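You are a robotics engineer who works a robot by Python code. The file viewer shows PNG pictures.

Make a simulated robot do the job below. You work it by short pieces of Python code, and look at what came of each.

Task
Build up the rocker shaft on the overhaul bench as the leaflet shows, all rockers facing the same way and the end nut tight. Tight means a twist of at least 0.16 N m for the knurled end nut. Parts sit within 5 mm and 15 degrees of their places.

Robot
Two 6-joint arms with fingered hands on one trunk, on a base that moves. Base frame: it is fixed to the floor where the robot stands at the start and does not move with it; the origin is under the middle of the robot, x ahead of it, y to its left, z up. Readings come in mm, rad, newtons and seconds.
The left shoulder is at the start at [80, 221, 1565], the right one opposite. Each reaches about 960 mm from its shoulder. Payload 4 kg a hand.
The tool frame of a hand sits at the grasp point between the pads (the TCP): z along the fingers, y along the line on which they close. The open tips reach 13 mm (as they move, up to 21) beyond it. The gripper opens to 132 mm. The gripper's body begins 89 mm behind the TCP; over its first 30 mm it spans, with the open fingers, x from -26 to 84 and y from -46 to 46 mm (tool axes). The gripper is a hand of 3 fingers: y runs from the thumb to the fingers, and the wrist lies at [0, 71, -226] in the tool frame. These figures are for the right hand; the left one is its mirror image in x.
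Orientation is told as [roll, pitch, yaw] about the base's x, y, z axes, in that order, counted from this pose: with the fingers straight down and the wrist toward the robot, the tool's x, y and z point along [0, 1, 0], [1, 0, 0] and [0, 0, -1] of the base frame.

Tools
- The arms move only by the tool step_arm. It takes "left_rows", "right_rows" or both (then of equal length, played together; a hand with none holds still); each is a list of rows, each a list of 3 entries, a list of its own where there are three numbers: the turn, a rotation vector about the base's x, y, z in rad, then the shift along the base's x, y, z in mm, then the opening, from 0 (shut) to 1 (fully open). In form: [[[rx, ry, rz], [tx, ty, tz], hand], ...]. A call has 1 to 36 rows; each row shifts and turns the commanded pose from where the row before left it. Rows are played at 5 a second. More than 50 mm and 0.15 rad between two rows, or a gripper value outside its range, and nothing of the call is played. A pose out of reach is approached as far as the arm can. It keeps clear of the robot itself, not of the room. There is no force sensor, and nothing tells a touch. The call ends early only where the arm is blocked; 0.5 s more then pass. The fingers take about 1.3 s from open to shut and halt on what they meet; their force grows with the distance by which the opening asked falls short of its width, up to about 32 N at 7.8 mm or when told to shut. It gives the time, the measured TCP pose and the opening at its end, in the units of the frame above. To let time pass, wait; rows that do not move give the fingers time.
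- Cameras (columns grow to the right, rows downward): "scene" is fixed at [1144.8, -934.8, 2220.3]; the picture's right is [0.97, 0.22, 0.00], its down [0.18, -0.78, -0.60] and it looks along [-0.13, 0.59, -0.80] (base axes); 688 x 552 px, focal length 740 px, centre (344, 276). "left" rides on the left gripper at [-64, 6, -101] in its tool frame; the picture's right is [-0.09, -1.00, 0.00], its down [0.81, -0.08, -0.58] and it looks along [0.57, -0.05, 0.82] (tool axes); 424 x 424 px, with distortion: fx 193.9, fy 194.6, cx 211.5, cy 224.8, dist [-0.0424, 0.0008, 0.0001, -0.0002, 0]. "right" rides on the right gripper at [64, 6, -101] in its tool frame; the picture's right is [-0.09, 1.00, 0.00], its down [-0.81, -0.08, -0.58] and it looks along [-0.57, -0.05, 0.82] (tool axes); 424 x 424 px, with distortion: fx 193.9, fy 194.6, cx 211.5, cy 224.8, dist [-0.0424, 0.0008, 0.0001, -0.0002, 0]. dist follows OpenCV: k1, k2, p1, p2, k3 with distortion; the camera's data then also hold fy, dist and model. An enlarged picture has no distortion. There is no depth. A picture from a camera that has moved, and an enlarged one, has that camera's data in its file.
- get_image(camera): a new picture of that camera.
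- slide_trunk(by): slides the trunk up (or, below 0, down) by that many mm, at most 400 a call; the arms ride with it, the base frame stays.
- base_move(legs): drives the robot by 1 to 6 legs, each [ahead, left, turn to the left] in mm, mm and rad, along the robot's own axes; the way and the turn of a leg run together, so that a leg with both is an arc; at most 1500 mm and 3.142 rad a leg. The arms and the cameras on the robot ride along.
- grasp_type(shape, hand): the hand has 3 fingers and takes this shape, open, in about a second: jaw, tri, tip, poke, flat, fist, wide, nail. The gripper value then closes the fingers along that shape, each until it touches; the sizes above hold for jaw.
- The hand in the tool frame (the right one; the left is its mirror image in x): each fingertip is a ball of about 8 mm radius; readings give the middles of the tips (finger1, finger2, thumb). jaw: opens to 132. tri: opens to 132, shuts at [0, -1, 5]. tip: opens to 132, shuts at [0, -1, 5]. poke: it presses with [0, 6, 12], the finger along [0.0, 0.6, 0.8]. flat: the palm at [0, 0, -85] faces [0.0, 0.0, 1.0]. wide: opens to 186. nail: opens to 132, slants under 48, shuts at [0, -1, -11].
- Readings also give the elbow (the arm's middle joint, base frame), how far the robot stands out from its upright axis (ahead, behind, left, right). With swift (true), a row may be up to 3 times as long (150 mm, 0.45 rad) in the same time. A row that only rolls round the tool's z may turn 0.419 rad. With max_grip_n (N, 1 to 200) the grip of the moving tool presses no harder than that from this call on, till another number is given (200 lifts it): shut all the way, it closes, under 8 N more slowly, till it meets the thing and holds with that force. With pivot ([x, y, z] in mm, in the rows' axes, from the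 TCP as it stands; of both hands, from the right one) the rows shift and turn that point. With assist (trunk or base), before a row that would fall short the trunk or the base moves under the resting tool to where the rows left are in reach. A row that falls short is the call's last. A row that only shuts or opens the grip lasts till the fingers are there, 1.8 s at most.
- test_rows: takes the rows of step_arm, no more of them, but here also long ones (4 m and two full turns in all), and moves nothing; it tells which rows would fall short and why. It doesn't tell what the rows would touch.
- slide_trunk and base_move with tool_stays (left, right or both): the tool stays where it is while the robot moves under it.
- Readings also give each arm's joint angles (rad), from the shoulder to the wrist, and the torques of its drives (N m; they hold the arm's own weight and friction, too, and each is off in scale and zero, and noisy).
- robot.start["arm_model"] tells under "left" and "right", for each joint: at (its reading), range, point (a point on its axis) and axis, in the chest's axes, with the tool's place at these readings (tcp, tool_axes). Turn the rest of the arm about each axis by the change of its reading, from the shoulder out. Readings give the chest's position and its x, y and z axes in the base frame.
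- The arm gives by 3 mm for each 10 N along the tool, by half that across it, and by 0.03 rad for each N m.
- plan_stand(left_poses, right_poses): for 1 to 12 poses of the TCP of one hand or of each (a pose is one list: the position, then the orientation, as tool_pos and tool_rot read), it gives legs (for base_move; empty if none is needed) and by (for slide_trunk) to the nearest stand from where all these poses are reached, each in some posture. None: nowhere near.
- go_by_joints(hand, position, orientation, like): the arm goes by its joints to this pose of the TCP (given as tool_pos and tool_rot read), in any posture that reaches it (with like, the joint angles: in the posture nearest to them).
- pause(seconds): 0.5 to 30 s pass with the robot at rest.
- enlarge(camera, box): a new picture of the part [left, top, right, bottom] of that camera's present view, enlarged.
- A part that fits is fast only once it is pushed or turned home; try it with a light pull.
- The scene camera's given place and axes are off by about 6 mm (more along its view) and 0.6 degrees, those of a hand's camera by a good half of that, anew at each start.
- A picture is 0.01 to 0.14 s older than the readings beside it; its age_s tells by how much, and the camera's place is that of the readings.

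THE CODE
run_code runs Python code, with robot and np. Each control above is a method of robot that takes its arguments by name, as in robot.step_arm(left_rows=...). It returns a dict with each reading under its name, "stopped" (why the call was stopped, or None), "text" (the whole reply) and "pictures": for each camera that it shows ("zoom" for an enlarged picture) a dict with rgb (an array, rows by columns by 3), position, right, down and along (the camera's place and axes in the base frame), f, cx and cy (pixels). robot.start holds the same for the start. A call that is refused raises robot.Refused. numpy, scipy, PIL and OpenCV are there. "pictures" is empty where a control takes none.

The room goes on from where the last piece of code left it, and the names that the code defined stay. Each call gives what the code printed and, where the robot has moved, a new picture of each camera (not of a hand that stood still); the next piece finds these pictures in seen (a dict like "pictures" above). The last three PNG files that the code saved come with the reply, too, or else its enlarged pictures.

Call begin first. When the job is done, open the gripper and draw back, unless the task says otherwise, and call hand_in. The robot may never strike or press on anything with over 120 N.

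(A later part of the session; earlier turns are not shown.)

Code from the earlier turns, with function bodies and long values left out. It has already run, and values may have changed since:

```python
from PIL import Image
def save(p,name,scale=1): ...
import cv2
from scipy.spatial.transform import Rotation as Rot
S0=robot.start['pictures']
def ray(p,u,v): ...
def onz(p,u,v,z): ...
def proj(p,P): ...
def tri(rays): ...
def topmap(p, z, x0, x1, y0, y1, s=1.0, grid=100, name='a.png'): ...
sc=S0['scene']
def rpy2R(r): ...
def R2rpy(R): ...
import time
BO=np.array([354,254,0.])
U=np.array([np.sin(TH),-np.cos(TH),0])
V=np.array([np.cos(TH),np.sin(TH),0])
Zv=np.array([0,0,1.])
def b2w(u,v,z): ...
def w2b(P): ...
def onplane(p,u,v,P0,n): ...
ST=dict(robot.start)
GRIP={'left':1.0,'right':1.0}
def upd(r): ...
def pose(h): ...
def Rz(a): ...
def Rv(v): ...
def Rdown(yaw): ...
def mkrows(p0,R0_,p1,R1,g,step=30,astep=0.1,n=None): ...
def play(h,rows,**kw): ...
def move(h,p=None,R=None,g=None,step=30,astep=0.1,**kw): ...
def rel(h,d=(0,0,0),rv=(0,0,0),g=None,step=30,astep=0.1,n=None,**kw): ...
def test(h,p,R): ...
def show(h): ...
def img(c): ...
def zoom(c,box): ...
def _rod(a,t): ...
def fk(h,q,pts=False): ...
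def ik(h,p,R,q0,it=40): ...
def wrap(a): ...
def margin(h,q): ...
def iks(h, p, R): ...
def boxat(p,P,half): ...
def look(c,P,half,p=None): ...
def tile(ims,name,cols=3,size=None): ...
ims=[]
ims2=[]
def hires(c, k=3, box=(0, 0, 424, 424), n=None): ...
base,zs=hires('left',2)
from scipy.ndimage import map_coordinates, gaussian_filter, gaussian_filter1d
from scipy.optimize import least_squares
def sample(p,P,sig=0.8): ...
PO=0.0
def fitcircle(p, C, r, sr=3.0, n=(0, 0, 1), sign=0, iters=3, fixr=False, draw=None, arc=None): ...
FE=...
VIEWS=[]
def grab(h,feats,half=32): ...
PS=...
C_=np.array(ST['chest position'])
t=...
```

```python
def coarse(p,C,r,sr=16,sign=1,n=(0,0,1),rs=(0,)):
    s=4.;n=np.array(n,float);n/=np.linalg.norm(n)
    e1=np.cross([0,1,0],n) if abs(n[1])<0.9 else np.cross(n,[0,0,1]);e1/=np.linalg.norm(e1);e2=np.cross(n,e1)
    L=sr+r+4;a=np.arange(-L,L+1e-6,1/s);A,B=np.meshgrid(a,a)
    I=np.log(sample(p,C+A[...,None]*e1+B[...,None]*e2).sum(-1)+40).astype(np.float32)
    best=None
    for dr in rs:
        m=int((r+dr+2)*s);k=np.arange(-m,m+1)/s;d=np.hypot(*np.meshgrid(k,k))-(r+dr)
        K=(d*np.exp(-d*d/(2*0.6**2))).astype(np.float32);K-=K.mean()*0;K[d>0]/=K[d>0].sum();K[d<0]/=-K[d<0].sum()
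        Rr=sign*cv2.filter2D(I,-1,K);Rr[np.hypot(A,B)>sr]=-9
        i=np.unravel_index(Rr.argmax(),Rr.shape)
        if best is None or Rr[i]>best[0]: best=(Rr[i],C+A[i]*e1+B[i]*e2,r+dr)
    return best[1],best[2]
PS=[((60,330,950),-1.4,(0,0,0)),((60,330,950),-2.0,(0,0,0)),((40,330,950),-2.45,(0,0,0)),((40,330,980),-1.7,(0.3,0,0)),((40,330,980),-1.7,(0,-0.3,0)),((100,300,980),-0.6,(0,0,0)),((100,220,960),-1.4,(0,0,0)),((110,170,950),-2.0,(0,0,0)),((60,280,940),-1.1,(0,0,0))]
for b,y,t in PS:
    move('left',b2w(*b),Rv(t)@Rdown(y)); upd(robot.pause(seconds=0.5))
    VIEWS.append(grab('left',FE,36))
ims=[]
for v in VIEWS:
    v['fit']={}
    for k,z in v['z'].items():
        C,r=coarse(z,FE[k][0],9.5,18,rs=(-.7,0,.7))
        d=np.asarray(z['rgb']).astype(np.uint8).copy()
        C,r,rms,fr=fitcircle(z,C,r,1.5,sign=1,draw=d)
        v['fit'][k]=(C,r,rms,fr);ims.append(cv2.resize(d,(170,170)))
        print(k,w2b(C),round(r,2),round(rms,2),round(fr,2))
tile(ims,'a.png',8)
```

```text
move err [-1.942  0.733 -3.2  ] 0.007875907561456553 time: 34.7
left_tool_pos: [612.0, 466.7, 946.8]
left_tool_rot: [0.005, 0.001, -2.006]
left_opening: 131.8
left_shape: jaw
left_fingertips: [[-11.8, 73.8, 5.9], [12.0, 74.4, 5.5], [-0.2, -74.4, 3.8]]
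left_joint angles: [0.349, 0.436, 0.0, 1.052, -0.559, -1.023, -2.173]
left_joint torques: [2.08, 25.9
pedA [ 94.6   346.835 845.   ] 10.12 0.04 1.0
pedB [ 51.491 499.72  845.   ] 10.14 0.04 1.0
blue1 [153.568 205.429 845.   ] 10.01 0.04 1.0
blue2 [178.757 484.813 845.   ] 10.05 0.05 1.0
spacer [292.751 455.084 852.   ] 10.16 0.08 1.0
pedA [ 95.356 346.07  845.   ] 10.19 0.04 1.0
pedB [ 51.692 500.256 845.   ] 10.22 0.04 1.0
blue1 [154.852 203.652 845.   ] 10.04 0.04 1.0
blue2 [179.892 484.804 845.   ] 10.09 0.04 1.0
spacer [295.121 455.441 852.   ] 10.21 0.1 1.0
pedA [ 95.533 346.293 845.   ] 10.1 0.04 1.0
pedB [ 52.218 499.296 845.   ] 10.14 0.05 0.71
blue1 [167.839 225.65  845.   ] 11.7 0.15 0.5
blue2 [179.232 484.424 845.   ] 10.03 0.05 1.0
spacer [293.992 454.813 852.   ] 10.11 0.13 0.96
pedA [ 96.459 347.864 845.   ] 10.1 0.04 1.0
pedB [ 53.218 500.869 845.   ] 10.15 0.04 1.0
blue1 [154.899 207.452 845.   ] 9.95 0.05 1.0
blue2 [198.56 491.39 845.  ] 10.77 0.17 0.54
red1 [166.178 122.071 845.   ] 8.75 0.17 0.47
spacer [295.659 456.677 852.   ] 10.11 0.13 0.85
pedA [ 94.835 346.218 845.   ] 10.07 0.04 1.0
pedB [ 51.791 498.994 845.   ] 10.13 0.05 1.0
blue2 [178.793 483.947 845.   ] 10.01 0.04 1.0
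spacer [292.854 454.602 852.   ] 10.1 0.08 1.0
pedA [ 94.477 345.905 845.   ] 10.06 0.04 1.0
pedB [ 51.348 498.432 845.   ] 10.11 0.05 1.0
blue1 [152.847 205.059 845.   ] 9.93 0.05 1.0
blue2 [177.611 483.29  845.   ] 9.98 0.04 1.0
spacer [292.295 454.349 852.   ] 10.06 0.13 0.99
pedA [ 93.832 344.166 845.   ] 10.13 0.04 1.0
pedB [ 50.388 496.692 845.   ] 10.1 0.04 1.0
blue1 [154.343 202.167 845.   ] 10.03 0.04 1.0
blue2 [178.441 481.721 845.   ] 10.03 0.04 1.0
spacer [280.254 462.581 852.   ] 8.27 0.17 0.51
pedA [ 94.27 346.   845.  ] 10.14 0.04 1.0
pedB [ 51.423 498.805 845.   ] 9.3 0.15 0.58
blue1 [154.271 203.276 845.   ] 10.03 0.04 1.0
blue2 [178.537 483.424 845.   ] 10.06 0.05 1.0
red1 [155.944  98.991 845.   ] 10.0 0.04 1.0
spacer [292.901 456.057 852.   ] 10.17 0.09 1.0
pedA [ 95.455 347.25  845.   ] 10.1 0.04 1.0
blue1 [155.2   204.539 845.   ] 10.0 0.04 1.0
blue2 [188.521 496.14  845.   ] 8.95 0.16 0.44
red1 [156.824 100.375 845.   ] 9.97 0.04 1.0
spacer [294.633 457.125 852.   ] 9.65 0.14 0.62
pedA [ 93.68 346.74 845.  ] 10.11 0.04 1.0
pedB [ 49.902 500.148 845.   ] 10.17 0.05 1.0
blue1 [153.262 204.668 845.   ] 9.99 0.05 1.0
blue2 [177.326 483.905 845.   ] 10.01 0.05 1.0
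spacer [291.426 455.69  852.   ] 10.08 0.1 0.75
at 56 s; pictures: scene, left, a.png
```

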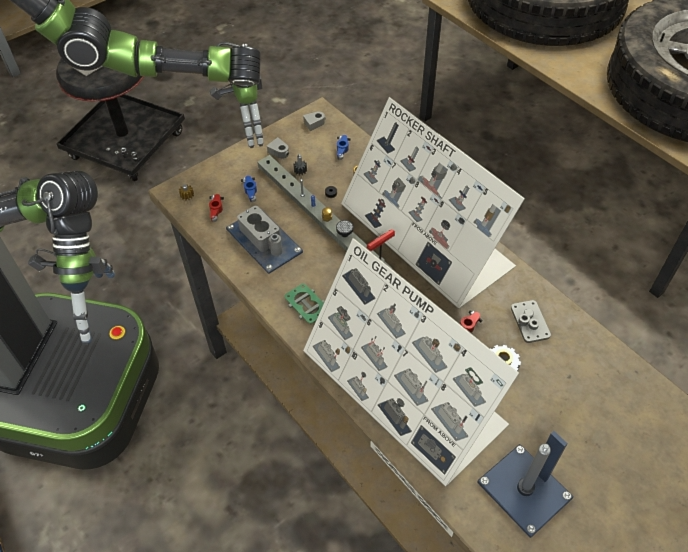

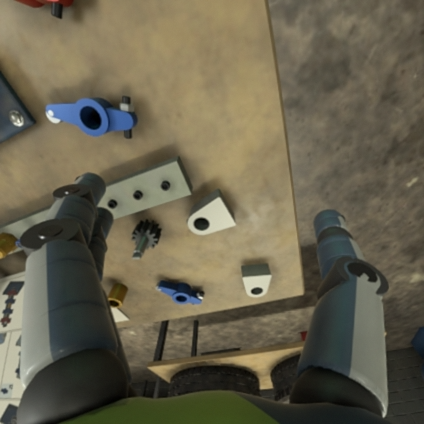

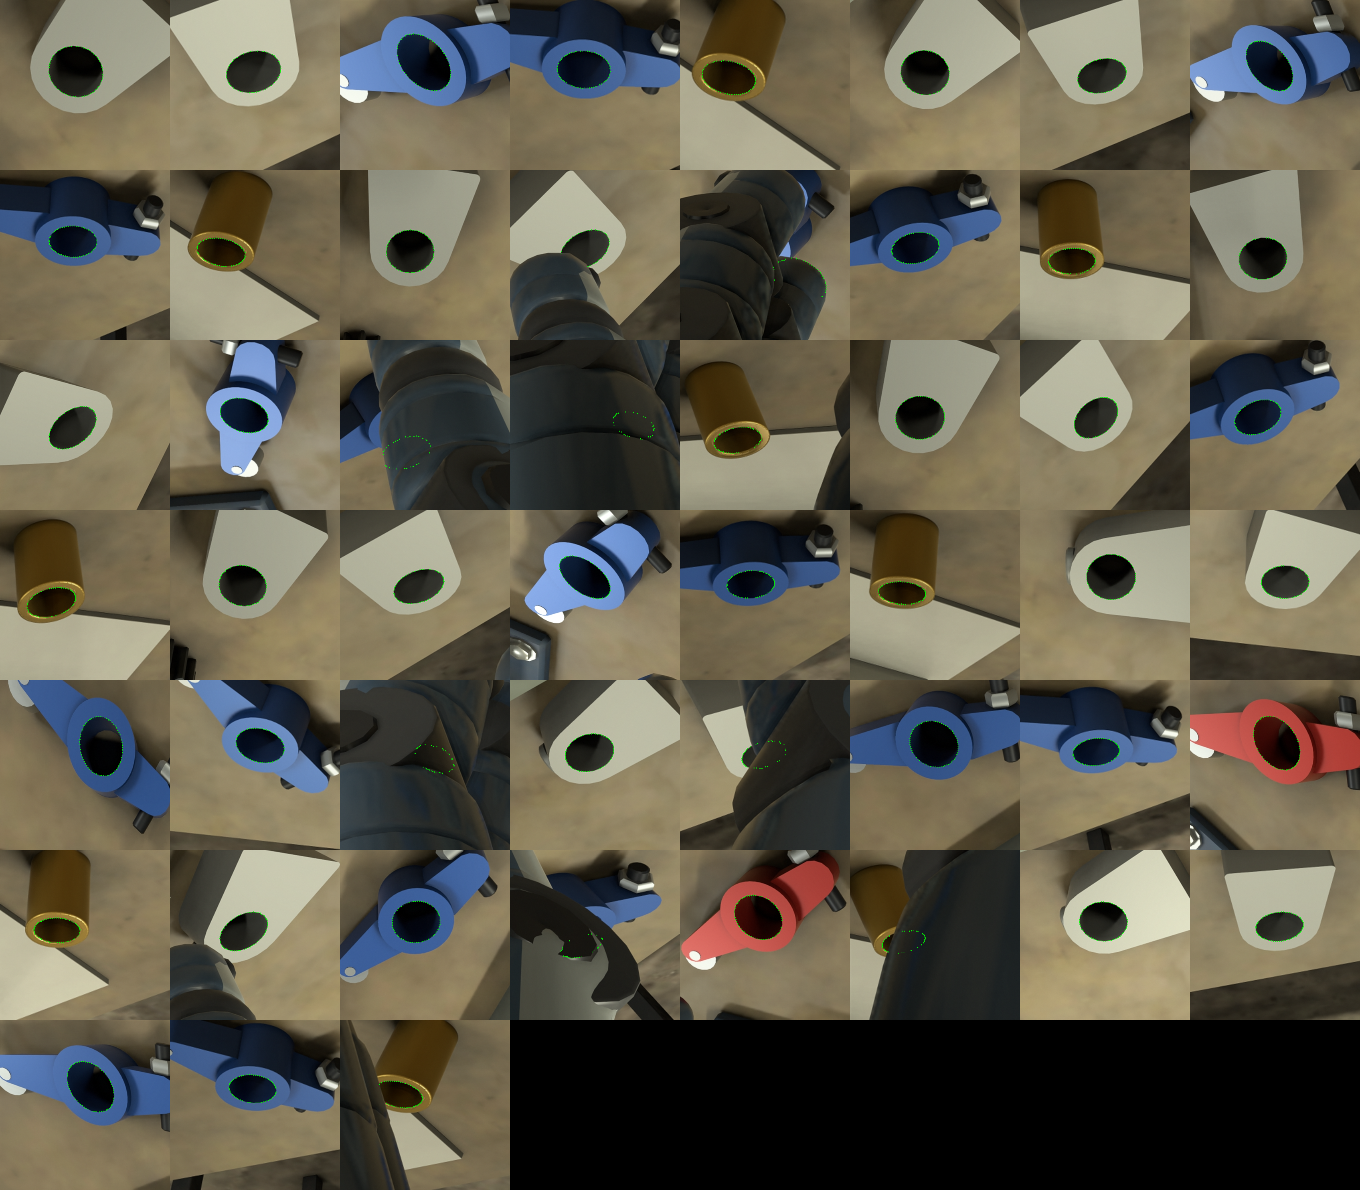

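```python
def camR(p):
    R=np.array([p['right'],p['down'],p['along']],float).T
    u,s,vt=np.linalg.svd(R);return u@vt
for v in VIEWS:
    p,R=v['pose'];b=v['base'];print(R.T@(b['position']-p),Rot.from_matrix(R.T@camR(b)).as_rotvec())
def BA(VIEWS,sp=0.4,sa=0.002,userad=True,verbose=True):
    obs=[]
    for i,v in enumerate(VIEWS):
        for k,(C,r,rms,fr) in v['fit'].items():
            if rms<0.07 and fr>0.9:
                b=v['base'];c=camR(b).T@(C-b['position']);obs.append((i,k,c,r))
    keys=sorted({o[1] for o in obs});n=len(VIEWS)
    x0=np.r_[np.zeros(6),np.concatenate([[v['fit'][k][0] for v in VIEWS if k in v['fit'] and v['fit'][k][2]<0.07][0] for k in keys]),[[v['fit'][k][1] for v in VIEWS if k in v['fit'] and v['fit'][k][2]<0.07][0] for k in keys],np.zeros(6*n)]
    m=len(keys)
    def res(x):
        out=[];E=x[6+4*m:].reshape(n,6)
        for i,k,c,r in obs:
            b=VIEWS[i]['base'];p,_=VIEWS[i]['pose'];Rc=camR(b);j=keys.index(k)
            pos=b['position']+Rc@x[:3];Rc=Rc@Rv(x[3:6])
            dR=Rv(E[i,3:]);pos=p+dR@(pos-p)+E[i,:3];Rc=dR@Rc
            q=Rc.T@(x[6+3*j:9+3*j]-pos);D=np.linalg.norm(q)
            e=(q/D-c/np.linalg.norm(c))*D/0.15
            out+=list(e)+[(r*D/np.linalg.norm(c)-x[6+3*m+j])/0.03 if userad else 0]
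        return np.r_[out,(E[:,:3]/sp).ravel(),(E[:,3:]/sa).ravel(),x[:3]/3,x[3:6]/0.007]
    s=least_squares(res,x0,x_scale='jac');x=s.x
    cov=np.linalg.pinv(s.jac.T@s.jac);sd=np.sqrt(np.diag(cov))
    if verbose:
        print('cam',x[:3],x[3:6]*1000,'sd',sd[:3],sd[3:6]*1000,'chi',np.sqrt(np.mean(s.fun[:4*len(obs)]**2)))
        for j,k in enumerate(keys): print(k,w2b(x[6+3*j:9+3*j]),sd[6+3*j:9+3*j],'r',round(x[6+3*m+j],2))
        print(x[6+4*m:].reshape(n,6)*[1,1,1,1000,1000,1000])
    return x[:6],{k:x[6+3*j:9+3*j] for j,k in enumerate(keys)}
cal,PT=BA(VIEWS)
```

```text
[ -64.527    6.1   -102.783] [-0.461  0.508 -1.605]
[ -65.14     5.359 -103.149] [-0.464  0.506 -1.604]
[ -64.221    5.71  -103.928] [-0.461  0.505 -1.605]
[ -64.6      5.938 -101.218] [-0.459  0.51  -1.604]
[ -65.708    7.798 -100.573] [-0.464  0.51  -1.605]
[ -64.71    5.9  -101.54] [-0.463  0.506 -1.604]
[ -65.761    5.03  -102.015] [-0.462  0.507 -1.605]
[ -66.398    6.349 -101.567] [-0.463  0.508 -1.607]
[ -64.117    7.051 -101.208] [-0.463  0.51  -1.607]
[ -64.496    5.397 -102.034] [-0.461  0.508 -1.609]
cam [-1.441 -0.605  1.133] [-0.826 -3.206 -0.304] sd [0.51  0.785 0.955] [1.815 2.132 2.055] chi 0.2969500404955642
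blue1 [156.581 203.048 842.601] [0.473 0.476 1.282] r 10.06
blue2 [181.242 483.557 843.17 ] [0.842 0.572 1.402] r 10.06
pedA [ 96.291 344.819 844.619] [0.354 0.34  1.256] r 10.07
pedB [ 53.209 496.598 845.064] [0.699 0.616 1.394] r 10.07
red1 [157.887  98.339 843.052] [0.878 1.707 3.319] r 10.02
[[-0.402 -0.283  0.062 -1.34   1.142  0.984]
 [ 0.176  0.44  -1.204  0.283  1.204  0.706]
 [ 0.255  0.307  0.098  0.793 -0.883  0.054]
 [-0.319 -0.374  0.201 -1.49   0.653 -1.038]
 [ 0.066 -0.116  0.601  0.013 -1.378  0.738]
 [-0.003  0.233  0.587 -0.538 -0.716  0.526]
 [ 0.285  0.023 -0.203  0.826 -0.115 -0.032]
 [ 0.353  0.384 -0.214  0.916  0.15  -0.488]
 [-0.226  0.158  0.177  1.783 -0.044 -0.284]
 [-0.184 -0.771 -0.104 -2.043 -0.517 -1.774]]
at 56 s; pictures: none, as the robot has not moved
```

```python
for i in range(4):
    r=upd(robot.pause(seconds=0.5));p=img('left')
    print(r['left_tool_pos'],r['left_tool_rot'],p['position'],p['along'],r['left_joint angles'],r['chest position'],r['robot x, y, heading'])
r=robot.get_image(camera='left');print(r.keys())
CAL={'left':cal,'right':np.zeros(6)}
def fix(p,h):
    p=dict(p);Rc=camR(p);x=CAL[h]
    p['position']=p['position']+Rc@x[:3];Rc=Rc@Rv(x[3:6]);p['right'],p['down'],p['along']=Rc.T
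    return p
def ortho(p,C,e1,e2,L1,L2,s=6,grid=10):
    a=np.arange(-L1,L1,1/s);b=np.arange(L2,-L2,-1/s);A,B=np.meshgrid(a,b)
    uv=proj(p,np.asarray(C)+A[...,None]*e1+B[...,None]*e2).astype(np.float32)
    im=cv2.remap(np.asarray(p['rgb']).astype(np.uint8),uv[...,0],uv[...,1],cv2.INTER_CUBIC)
    if grid:
        o=im.copy()
        for x in np.arange(np.ceil(-L1/grid)*grid,L1,grid):
            c=int(round((x+L1)*s));cv2.line(o,(c,0),(c,o.shape[0]),(255,255,0) if x else (0,255,0),1);cv2.putText(o,'%g'%x,(c+2,10),0,0.35,(0,255,255))
        for y in np.arange(np.ceil(-L2/grid)*grid,L2,grid):
            c=int(round((L2-y)*s));cv2.line(o,(0,c),(o.shape[1],c),(255,255,0) if y else (0,255,0),1);cv2.putText(o,'%g'%y,(2,c-2),0,0.35,(0,255,255))
        im=cv2.addWeighted(im,0.45,o,0.55,0)
    return im
move('left',b2w(150,200,950),Rdown(-1.7))
ims=[]
for k in('blue1','pedA'):
    z=fix(look('left',PT[k],62),'left');C,r,rms,fr=fitcircle(z,coarse(z,PT[k],10,5)[0],10,1.5,sign=1);print(w2b(C),r)
    ims.append(ortho(z,C-[0,0,3 if k=='blue1' else 0],U,V,56,56))
tile(ims,'a.png',2)
```

```text
[582.3, 428.4, 940.5] [0.001, -0.007, -1.103] [ 526.8  394.9 1042.5] [ 0.488  0.302 -0.819] [0.267, 0.513, 0.0, 0.908, -0.674, -1.58, -1.318] [3.7, 0.8, 1565.9] [2.8, 0.1, 0.0]
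[582.3, 428.3, 940.5] [0.001, -0.006, -1.103] [ 526.8  394.9 1042.5] [ 0.488  0.302 -0.819] [0.267, 0.513, 0.0, 0.908, -0.674, -1.58, -1.318] [3.7, 0.8, 1565.9] [2.8, 0.1, 0.0]
[582.4, 428.3, 940.5] [0.001, -0.007, -1.103] [ 526.8  394.9 1042.5] [ 0.488  0.302 -0.819] [0.267, 0.513, 0.0, 0.908, -0.674, -1.58, -1.318] [3.7, 0.8, 1565.9] [2.8, 0.1, 0.0]
[582.3, 428.3, 940.5] [0.001, -0.006, -1.103] [ 526.8  394.9 1042.5] [ 0.488  0.302 -0.819] [0.267, 0.513, 0.0, 0.908, -0.674, -1.58, -1.318] [3.7, 0.8, 1565.9] [2.8, 0.1, 0.0]
dict_keys(['stopped', 'text', 'taken', 'pictures'])
[155.734 202.14  842.601] 10.002400318070887
[ 95.471 343.576 844.619] 9.976327574303046
at 60 s; pictures: scene, left, a.png
```

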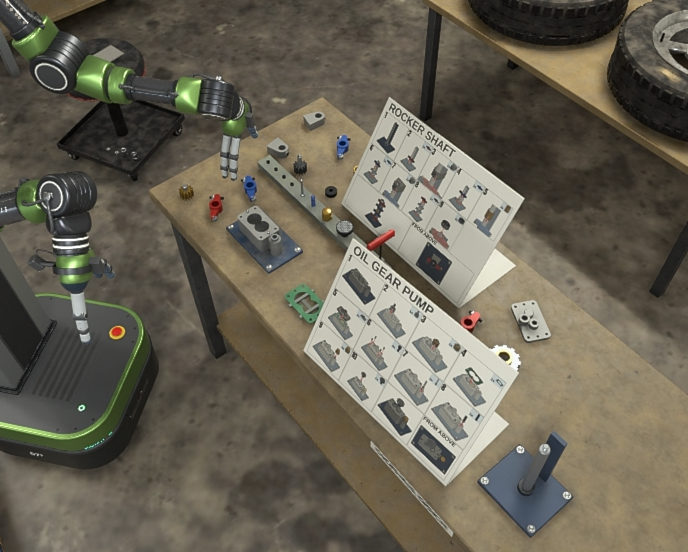

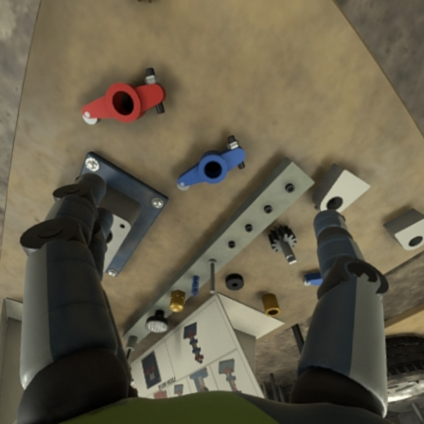

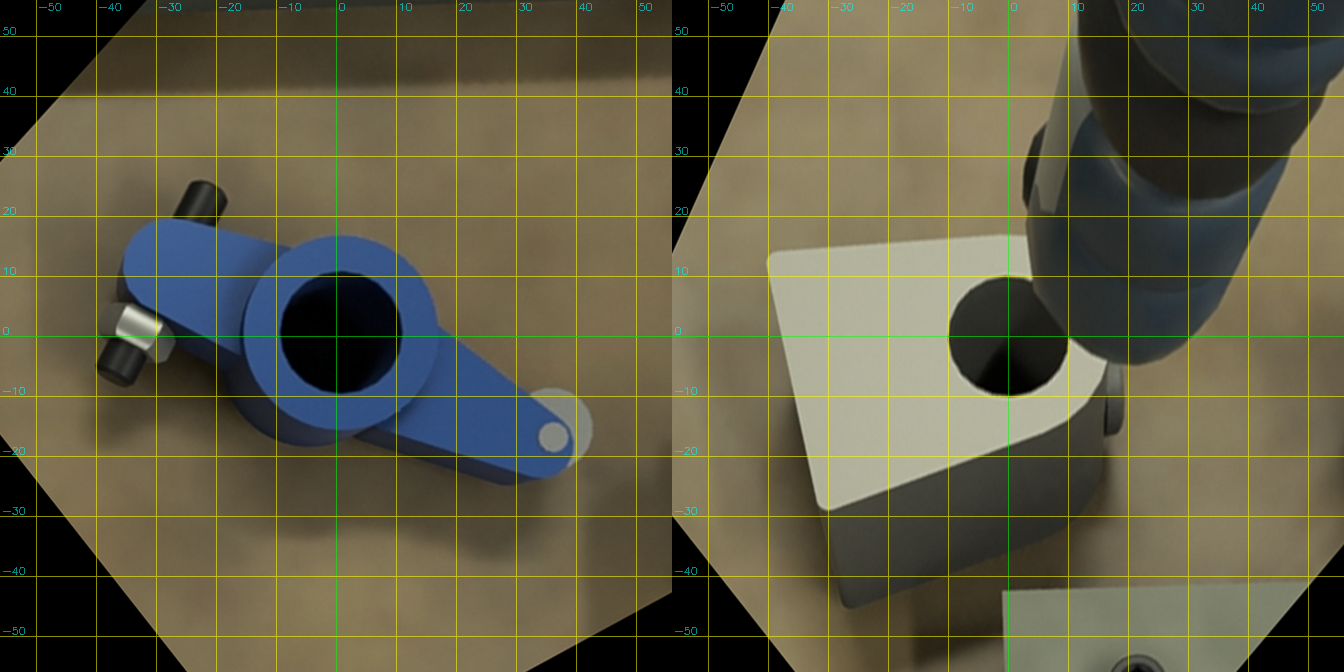

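```python
def chest():
    C=np.array(ST['chest axes'],float).T; return np.array(ST['chest position'],float),C
def head(): return ST['robot x, y, heading'][2]
def rob(x,y,z):
    X,Y,H=ST['robot x, y, heading'];return np.array([X,Y,0])+Rz(H)@np.array([x,y,z],float)
def ikw(h,p,R):
    c,C=chest();return iks(h,C.T@(p-c),C.T@R)
print([ (np.round(q,2),margin('left',q)) for q in ikw('left',rob(450,230,1130),Rdown(-1.9))])
move('left',pose('left')[0]+[0,0,100]);move('left',rob(450,230,1130),Rdown(-1.9));show('left')
move('right',rob(480,-300,1130),Rdown(1.9));show('right')
def bmap(ps,z,u0,u1,v0,v1,s,grid=200,name='a.png'):
    ims=[]
    for p in ps:
        a=np.arange(u0,u1,1/s);b=np.arange(v1,v0,-1/s);A,B=np.meshgrid(a,b)
        P=BO+A[...,None]*U+B[...,None]*V+z*Zv
        uv=proj(p,P).astype(np.float32);q=P-p['position'];bad=(q@p['along'])<0.45*np.linalg.norm(q,axis=-1);uv[bad]=-10
        im=cv2.remap(np.asarray(p['rgb']).astype(np.uint8),uv[...,0],uv[...,1],cv2.INTER_CUBIC)
        for x in np.arange(np.ceil(u0/grid)*grid,u1,grid):
            c=int((x-u0)*s);cv2.line(im,(c,0),(c,im.shape[0]),(255,255,0),1);cv2.putText(im,'%g'%x,(c+2,10),0,0.35,(0,255,255))
        for y in np.arange(np.ceil(v0/grid)*grid,v1,grid):
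            c=int((v1-y)*s);cv2.line(im,(0,c),(im.shape[1],c),(255,255,0),1);cv2.putText(im,'%g'%y,(2,c-2),0,0.35,(0,255,255))
        ims.append(im)
    tile(ims,name,1)
bmap([img('right'),S0['right'],S0['scene']],0,-600,2400,-1300,200,0.28)
```

```text
[(array([-0.16,  0.04,  0.  ,  2.13, -0.74, -1.92, -2.1 ]), np.float64(0.08439102798738563)), (array([-0.16,  0.04,  0.  ,  2.13,  2.4 ,  1.92,  1.05]), np.float64(0.08433110146548994))]
move err [-1.6 -3.2  0.5] 0.008062253696491613 time: 63.2
left_tool_pos: [451.2, 226.9, 1130.5]
left_tool_rot: [0.004, 0.0, -1.893]
left_opening: 131.8
left_shape: jaw
left_fingertips: [[-11.8, 73.8, 5.9], [12.0, 74.4, 5.5], [-0.2, -74.4, 3.8]]
left_joint angles: [-0.173, 0.03, 0.0, 2.152, -0.749, -1.936, -2.086]
left_joint torques: [2.19, 13.46
left w [ 451.2  226.9 1130.5] b [  91.512   42.519 1130.5  ] rpy [0.004, 0.0, -1.893] open 131.8 q [-0.173, 0.03, 0.0, 2.152, -0.749, -1.936, -2.086] chest [3.8, -0.3, 1565.8]
right w [ 482.2 -300.5 1130.5] b [ 457.603 -338.386 1130.5  ] rpy [-0.003, -0.001, 1.897] open 132.0 q [0.031, 0.096, 0.0, 2.075, -0.667, -1.817, -2.213] chest [4.2, -0.2, 1565.8]
at 65 s; pictures: scene, right, left, a.png
```

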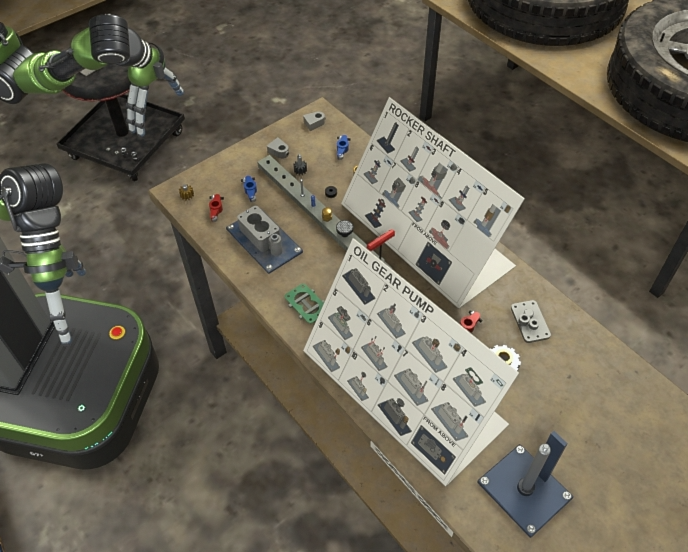

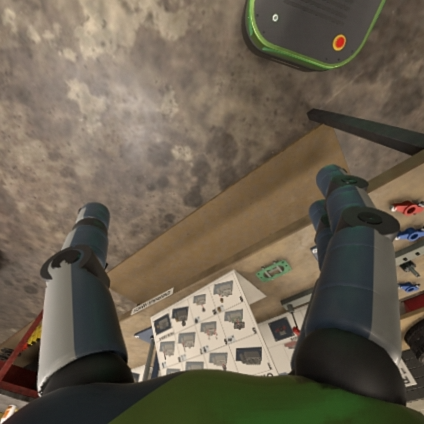

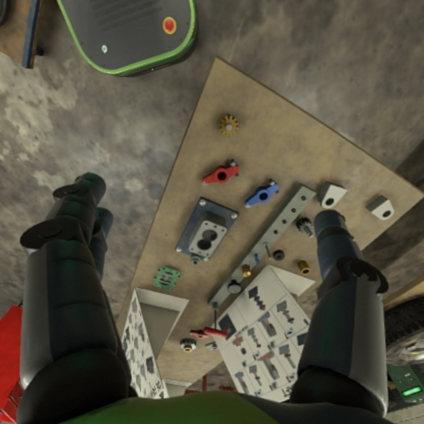

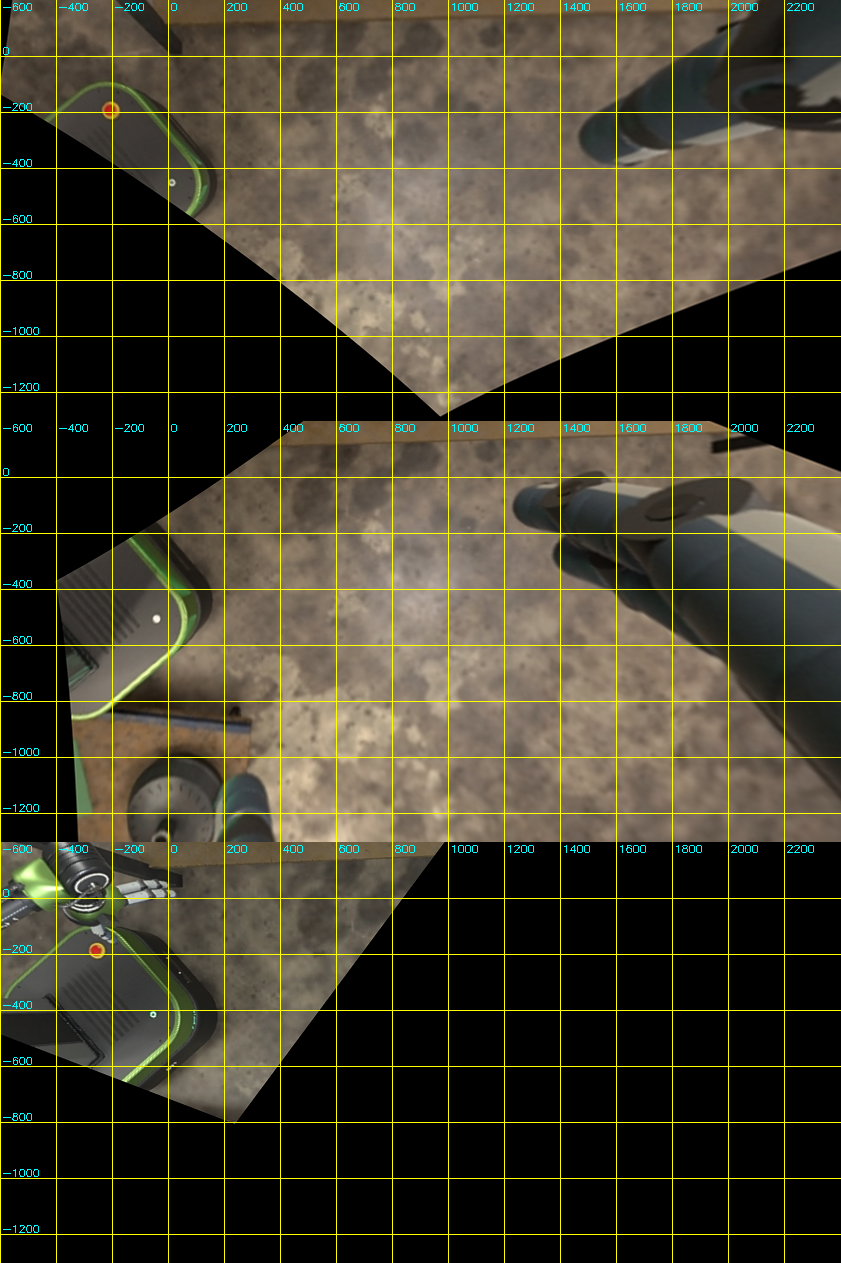

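```python
HB=np.radians(51)
def base_b():
    X,Y,H=ST['robot x, y, heading'];return w2b(np.array([X,Y,0.]))[:2],np.degrees(H)
def goto(u,v,hd=None,**kw):
    X,Y,H=ST['robot x, y, heading'];T=b2w(u,v,0)
    d=Rz(-H)@(T-[X,Y,0]);legs=[]
    n=int(np.ceil(np.linalg.norm(d)/1400))
    if np.linalg.norm(d)>3: legs+=[[float(d[0]/n),float(d[1]/n),0.0]]*n
    if hd is not None and abs(wrap(hd-H))>0.01: legs.append([0,0,float(wrap(hd-H))])
    if legs:
        r=upd(robot.base_move(legs=legs,**kw))
    print('base',base_b())
goto(0,-385)
goto(0,-385,HB)
goto(700,-400,HB)
show('left');show('right')
```

```text
base (array([  -1.597, -388.   ]), np.float64(0.2291831180523293))
base (array([  -1.75 , -382.739]), np.float64(49.388961940276964))
base (array([ 705.433, -401.441]), np.float64(51.45161000274793))
left w [ 736.9  -14.6 1131. ] b [ 465.601   44.429 1131.   ] rpy [0.001, 0.001, -0.997] open 131.8 q [-0.171, 0.031, 0.0, 2.152, -0.747, -1.937, -2.087] chest [634.9, -507.5, 1565.8]
right w [1167.9 -319.5 1128.8] b [ 991.353   92.493 1128.8  ] rpy [-0.003, -0.002, 2.794] open 132.0 q [0.031, 0.094, 0.0, 2.075, -0.667, -1.815, -2.211] chest [634.9, -507.5, 1565.8]
at 75 s; pictures: scene, right, left
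```

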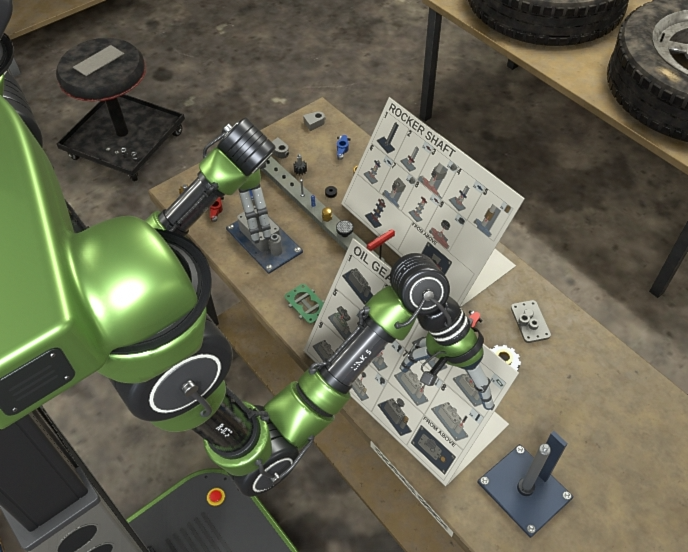

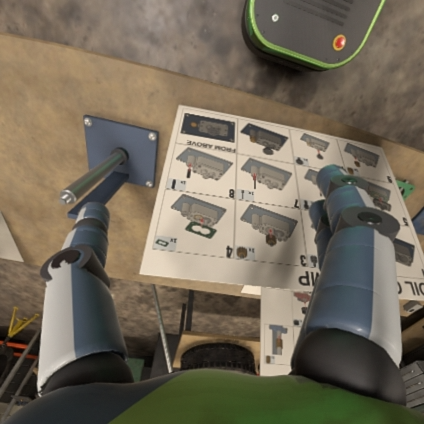

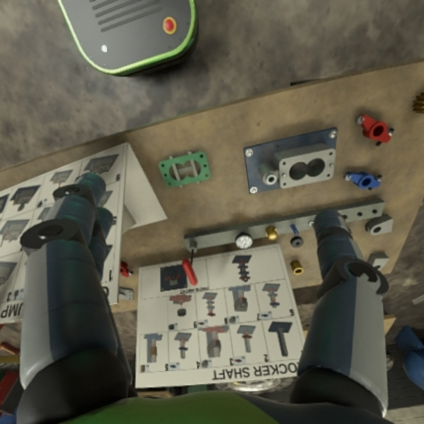

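```python
def rot180(p): return np.asarray(p['rgb'])[::-1,::-1]
LB=b2w(333,377,820);RB=b2w(754,400,820);LT=b2w(325,518,1087)
e1=(RB-LB)/np.linalg.norm(RB-LB);e2=(LT-LB);e2-=e1*(e2@e1);e2/=np.linalg.norm(e2)
z=zoom('scene',[405,235,465,295])
Cc=onplane(sc,433,264,LB,np.cross(e1,e2))
z=fix(look('left',Cc,70),'left')
Image.fromarray(ortho(z,Cc,e1,e2,70,70,6,0)).save('a.png')
move('right',b2w(1200,120,1130),Rdown(HB+1.45));show('right')
bmap([img('right')],820,700,2100,-100,800,0.7,100,'b.png')
```

```text
right w [1343.8 -432.4 1131.1] b [1198.431  120.881 1131.1  ] rpy [0.001, -0.001, 2.34] open 132.0 q [0.466, 0.349, 0.0, 1.724, -0.661, -1.754, -2.145] chest [635.1, -506.4, 1566.3]
at 77 s; pictures: scene, right, a.png, b.png
```

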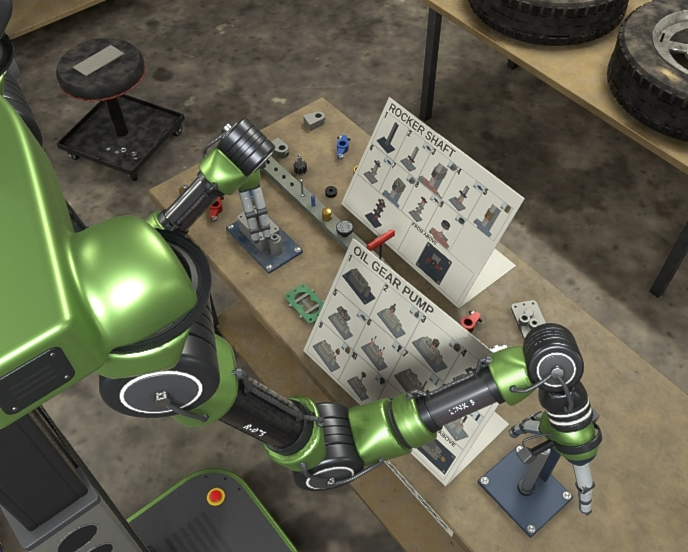

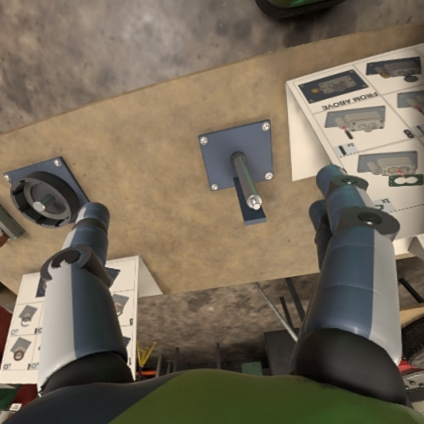

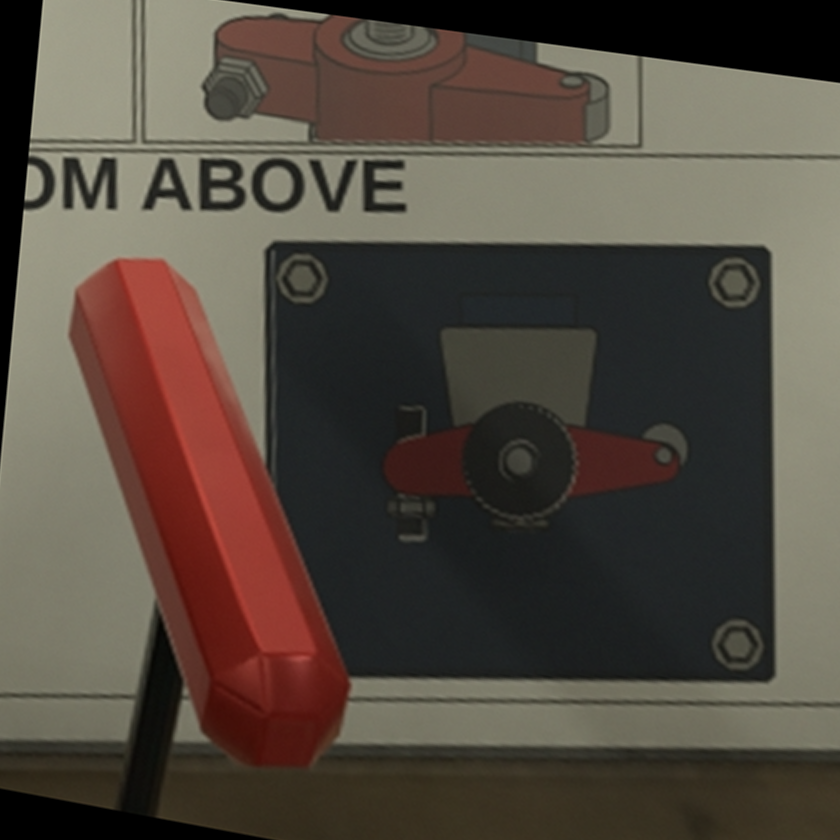

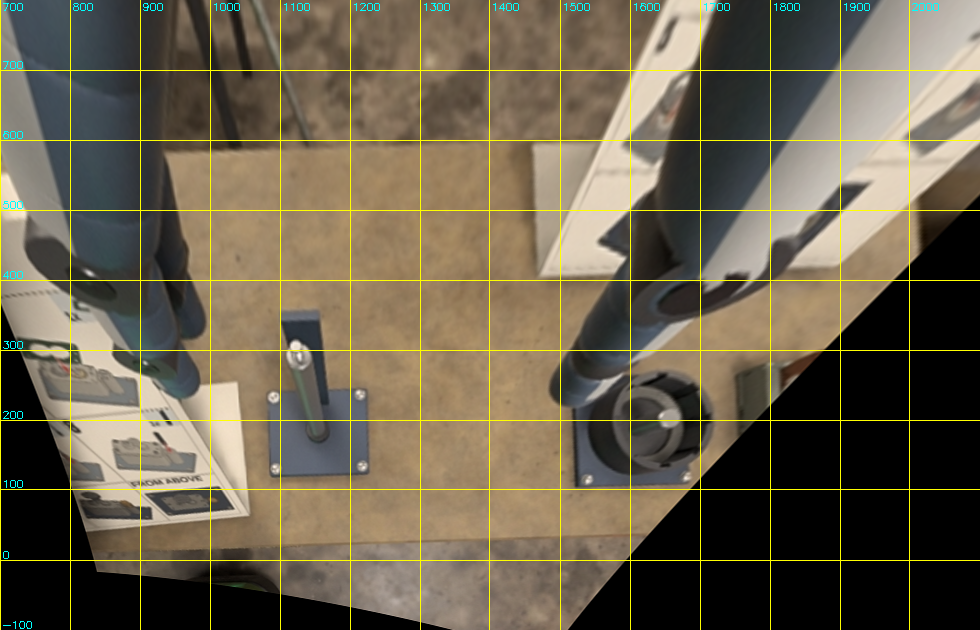

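```python
goto(850,-380,HB) if False else None
SV=[]
ims=[]
for b,y in [((1170,150,1090),1.45),((1190,130,1060),1.9),((1200,90,1020),2.2)]:
    print([round(margin('right',q),2) for q in ikw('right',b2w(*b),Rdown(HB+y))])
    move('right',b2w(*b),Rdown(HB+y));upd(robot.pause(seconds=0.5))
    base=img('right');z1=look('right',b2w(1153,200,1000),50,base);z2=look('right',b2w(1153,185,835),85,base)
    SV.append((base,z1,z2));ims+=[z1,z2]
tile(ims[0::2]+ims[1::2],'a.png',3)
```

```text
[np.float64(0.32), np.float64(0.32)]
[np.float64(0.6), np.float64(0.2)]
[np.float64(0.25), np.float64(-0.02)]
at 83 s; pictures: scene, right, a.png
```

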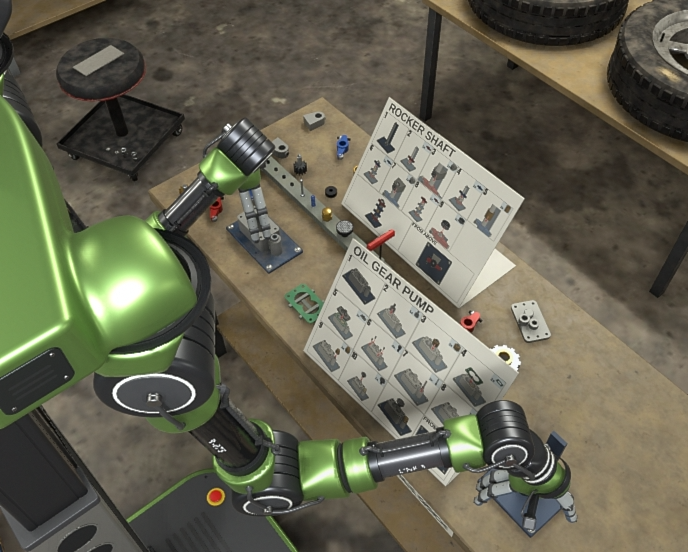

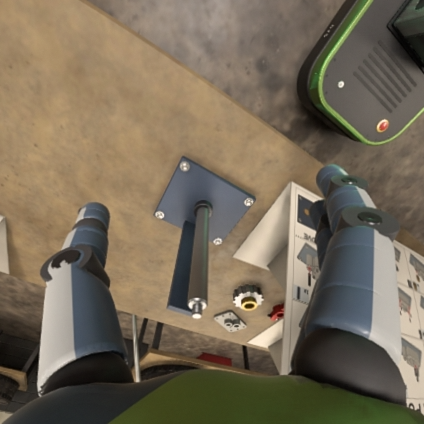

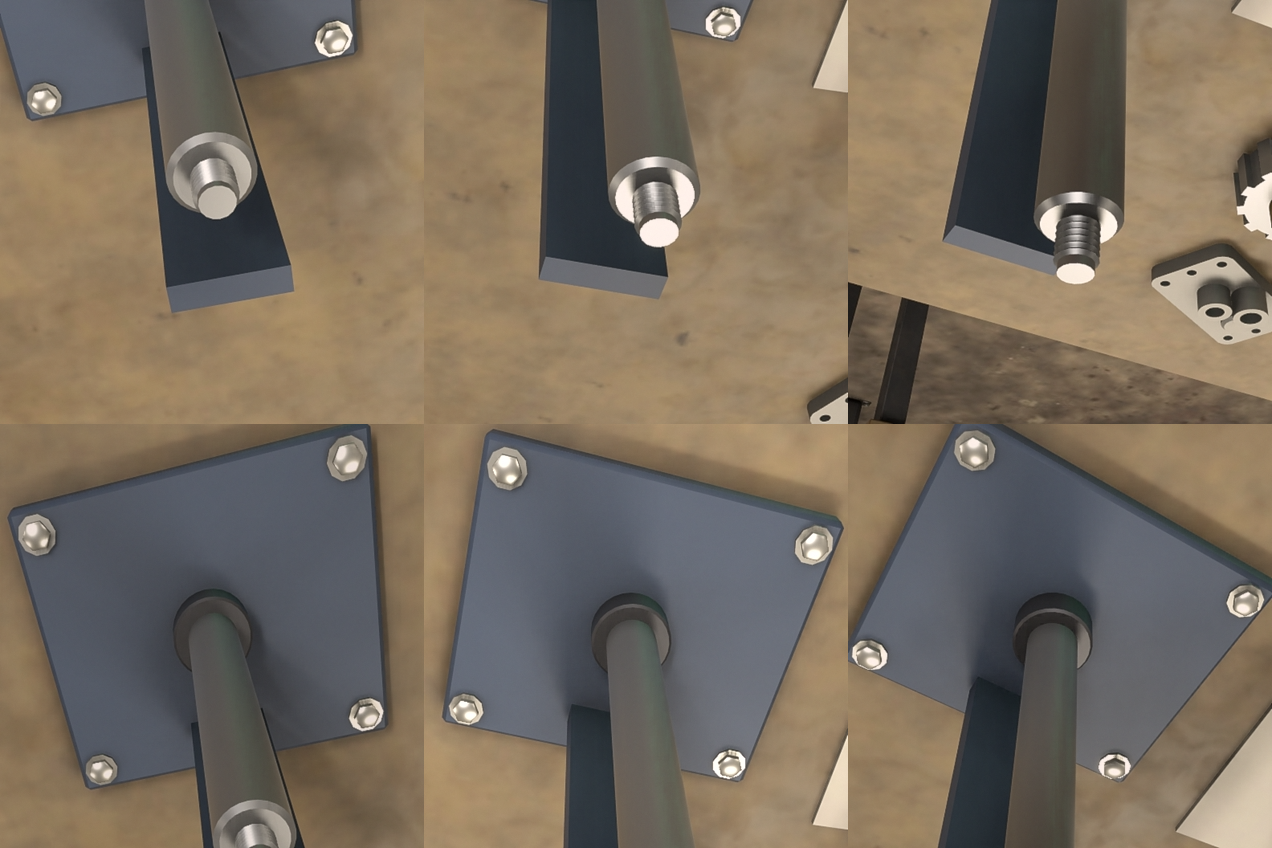

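```python
def T(idx,pts): 
    P,e=tri([ray(SV[i][idx],*q) for i,q in enumerate(pts) if q]);return P,e
for n,idx,pts in [('stud',1,[(216,202),(235,232),(228,273)]),('postFR',1,[(166,288),(118,257),(107,225)]),('postFL',1,[(290,264),(243,276),None]),('postBR',1,[(171,312),(115,278),(96,240)]),
  ('bFR',2,[(36,111),(83,45),(126,28)]),('bFL',2,[(347,35),(390,121),(397,177)]),('bBL',2,[(366,290),(305,341),(266,343)]),('bBR',2,[(101,346),(41,285),(21,231)])]:
    P,e=T(idx,pts);print(n,w2b(P),e)
stud=T(1,[(216,202),(235,232),(228,273)])[0]
z=look('right',stud-[0,0,10],22)
save(z,'a.png',2)
vd=z['position']-stud;vd[2]=0;vd/=np.linalg.norm(vd);ex=np.cross(Zv,vd)
Image.fromarray(ortho(z,stud,ex,Zv,22,35,12,5)).save('b.png')
print(w2b(z['position']))
```

```text
stud [1153.495  185.553 1022.573] [1.94, 0.25, 1.7]
postFR [1168.671  224.863  995.367] [2.32, 0.82, 1.57]
postFL [1135.101  224.409  992.907] [1.23, 1.23]
postBR [1168.113  232.431  995.497] [1.89, 0.28, 1.62]
bFR [1216.409  136.489  828.427] [2.4, 0.33, 2.08]
bFL [1094.     133.371  824.489] [2.16, 0.38, 1.91]
bBL [1091.766  234.056  826.82 ] [2.69, 0.54, 2.16]
bBR [1213.557  237.841  826.977] [2.49, 0.49, 2.05]
[1234.473   34.49  1120.7  ]
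at 83 s; pictures: a.png, b.png
```

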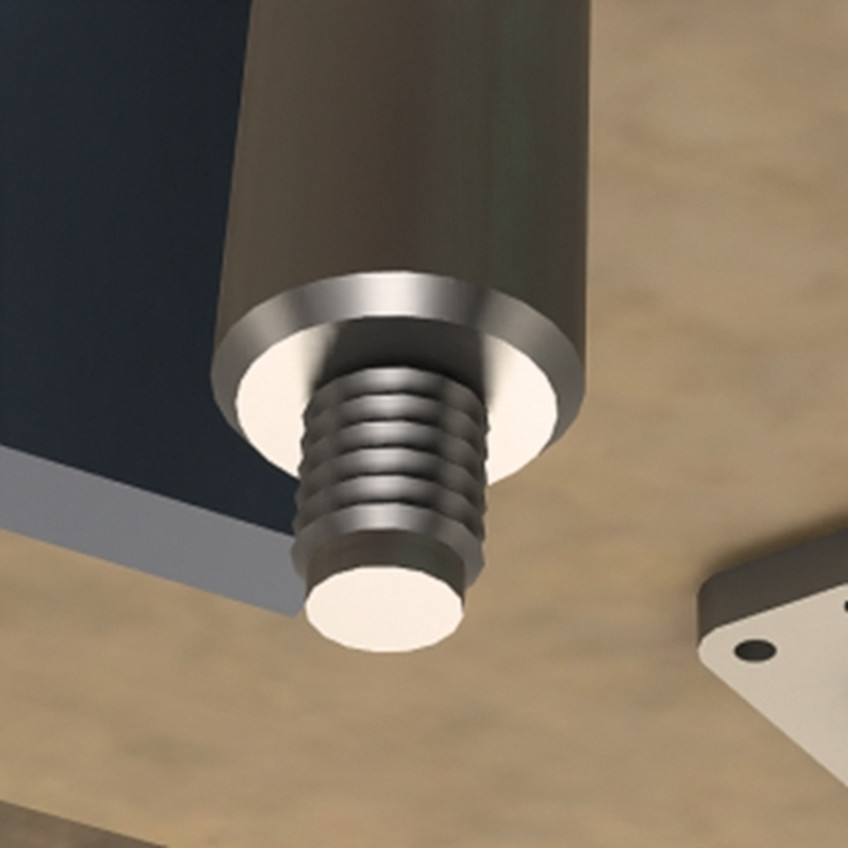

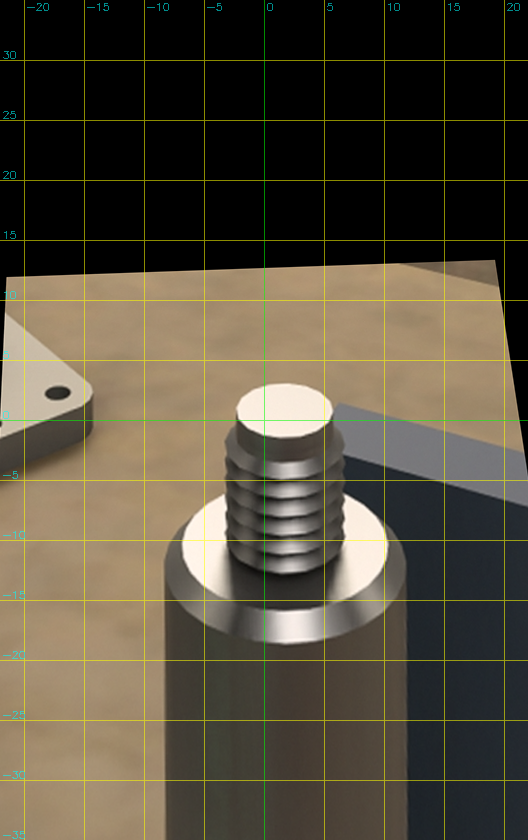

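```python
FS={'stud':(b2w(1153.5,185.5,1020),4.0),'wFR':(b2w(1216,136,826),7),'wFL':(b2w(1094,133,826),7),'wBL':(b2w(1092,234,826),7),'wBR':(b2w(1214,238,826),7)}
def grab2(h,feats,half):
    base=img(h);v=dict(pose=pose(h),base=base,z={})
    for k,(C,r) in feats.items():
        uv=proj(base,C)
        if (C-base['position'])@base['along']>30 and 25<uv[0]<400 and 25<uv[1]<350: v['z'][k]=look(h,C,half,base)
    return v
RV=[grab2('right',FS,20)]
PS=[((1200,100,1060),2.2,(0,0,0)),((1153,185,1060),1.57,(0,0,0)),((1153,185,1060),2.2,(0,0,0)),((1175,170,1060),1.0,(0,0,0)),((1160,140,1100),1.3,(0,0,0)),((1153,185,1060),1.7,0.35*U),((1170,185,1070),1.7,-0.3*V),((1153,200,1080),1.7,-0.25*U),((1190,150,1050),1.57,(0,0,0))]
for b,y,t in PS:
    R=Rv(np.array(t,float))@Rdown(HB+y)
    m=[round(margin('right',q),2) for q in ikw('right',b2w(*b),R)];print(m)
    if not m or m[0]<0.05: continue
    move('right',b2w(*b),R); upd(robot.pause(seconds=0.5))
    RV.append(grab2('right',FS,20))
ims=[]
for v in RV:
    v['fit']={}
    for k,z in v['z'].items():
        C,r=coarse(z,FS[k][0],FS[k][1],8,sign=-1,rs=(-.4,0,.4))
        d=np.asarray(z['rgb']).astype(np.uint8).copy()
        C,r,rms,fr=fitcircle(z,C,r,1.0,sign=-1,draw=d)
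        v['fit'][k]=(C,r,rms,fr);ims.append(cv2.resize(d,(170,170)))
        print(k,w2b(C),round(r,2),round(rms,2),round(fr,2))
tile(ims,'a.png',8)
```

```text
[np.float64(0.24), np.float64(-0.02)]
[np.float64(0.44), np.float64(0.38)]
[np.float64(0.42), np.float64(0.09)]
[np.float64(0.15), np.float64(0.15)]
[np.float64(0.19), np.float64(0.19)]
[np.float64(0.77), np.float64(0.24)]
[np.float64(0.58), np.float64(0.58)]
[np.float64(0.37), np.float64(0.37)]
[np.float64(0.49), np.float64(0.35)]
stud [1152.152  191.712 1020.   ] 4.12 0.03 1.0
wFR [1217.766  138.435  826.   ] 7.33 0.11 1.0
wFL [1095.676  134.517  826.   ] 7.33 0.11 1.0
wBL [1092.74   236.099  826.   ] 7.38 0.12 1.0
wBR [1214.705  240.194  826.   ] 7.36 0.11 1.0
stud [1153.21   191.527 1020.   ] 4.1 0.03 1.0
wFR [1217.916  139.899  826.   ] 7.32 0.11 1.0
wFL [1095.99   135.936  826.   ] 7.32 0.12 1.0
wBL [1092.945  237.392  826.   ] 7.36 0.11 0.97
wBR [1214.78   241.501  826.   ] 7.33 0.12 1.0
stud [1153.006  184.65  1020.   ] 4.06 0.03 1.0
wFR [1216.003  133.547  826.   ] 7.32 0.11 1.0
wFL [1094.081  129.949  826.   ] 7.3 0.1 1.0
wBL [1091.236  231.222  826.   ] 7.29 0.11 1.0
wBR [1212.877  234.901  826.   ] 7.3 0.11 1.0
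stud [1154.019  187.444 1020.   ] 4.11 0.03 0.99
wFR [1218.34  136.83  826.  ] 7.35 0.11 1.0
wFL [1095.939  132.918  826.   ] 7.33 0.11 1.0
wBL [1092.781  234.806  826.   ] 7.34 0.11 1.0
wBR [1215.086  238.87   826.   ] 7.35 0.11 1.0
stud [1151.684  185.918 1020.   ] 4.12 0.03 1.0
wFR [1214.156  133.939  826.   ] 7.35 0.11 1.0
wFL [1091.547  130.205  826.   ] 7.35 0.11 1.0
wBL [1088.538  232.146  826.   ] 7.34 0.11 1.0
wBR [1210.886  235.831  826.   ] 7.33 0.11 1.0
stud [1151.341  187.435 1020.   ] 4.07 0.03 1.0
wFR [1213.811  136.214  826.   ] 7.32 0.1 1.0
wFL [1091.681  132.357  826.   ] 7.32 0.1 1.0
wBL [1088.539  233.923  826.   ] 7.33 0.11 1.0
wBR [1210.506  237.755  826.   ] 7.31 0.11 1.0
stud [1153.427  187.444 1020.   ] 4.09 0.03 1.0
wFR [1216.906  136.146  826.   ] 7.33 0.11 1.0
wFL [1095.033  132.217  826.   ] 7.3 0.1 1.0
wBL [1091.977  233.455  826.   ] 7.31 0.11 1.0
wBR [1213.664  237.512  826.   ] 7.3 0.11 1.0
stud [1155.249  185.863 1020.   ] 4.09 0.05 1.0
wFR [1218.212  135.02   826.   ] 7.33 0.11 1.0
wFL [1096.047  131.448  826.   ] 7.31 0.11 1.0
wBL [1093.155  233.019  826.   ] 7.32 0.11 1.0
wBR [1215.14   236.679  826.   ] 7.32 0.11 1.0
stud [1154.679  184.817 1020.   ] 4.12 0.03 0.96
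wFR [1218.445  134.378  826.   ] 7.38 0.11 1.0
wFL [1095.601  130.613  826.   ] 7.35 0.11 1.0
wBL [1092.509  232.847  826.   ] 7.35 0.11 1.0
wBR [1215.23   236.703  826.   ] 7.36 0.11 1.0
stud [1151.625  186.581 1020.   ] 4.08 0.03 1.0
wFR [1215.089  135.426  826.   ] 7.31 0.11 1.0
wFL [1093.256  131.634  826.   ] 7.3 0.11 1.0
wBL [1090.316  232.873  826.   ] 7.31 0.11 1.0
wBR [1211.94   236.746  826.   ] 7.3 0.11 1.0
at 102 s; pictures: scene, right, a.png
```

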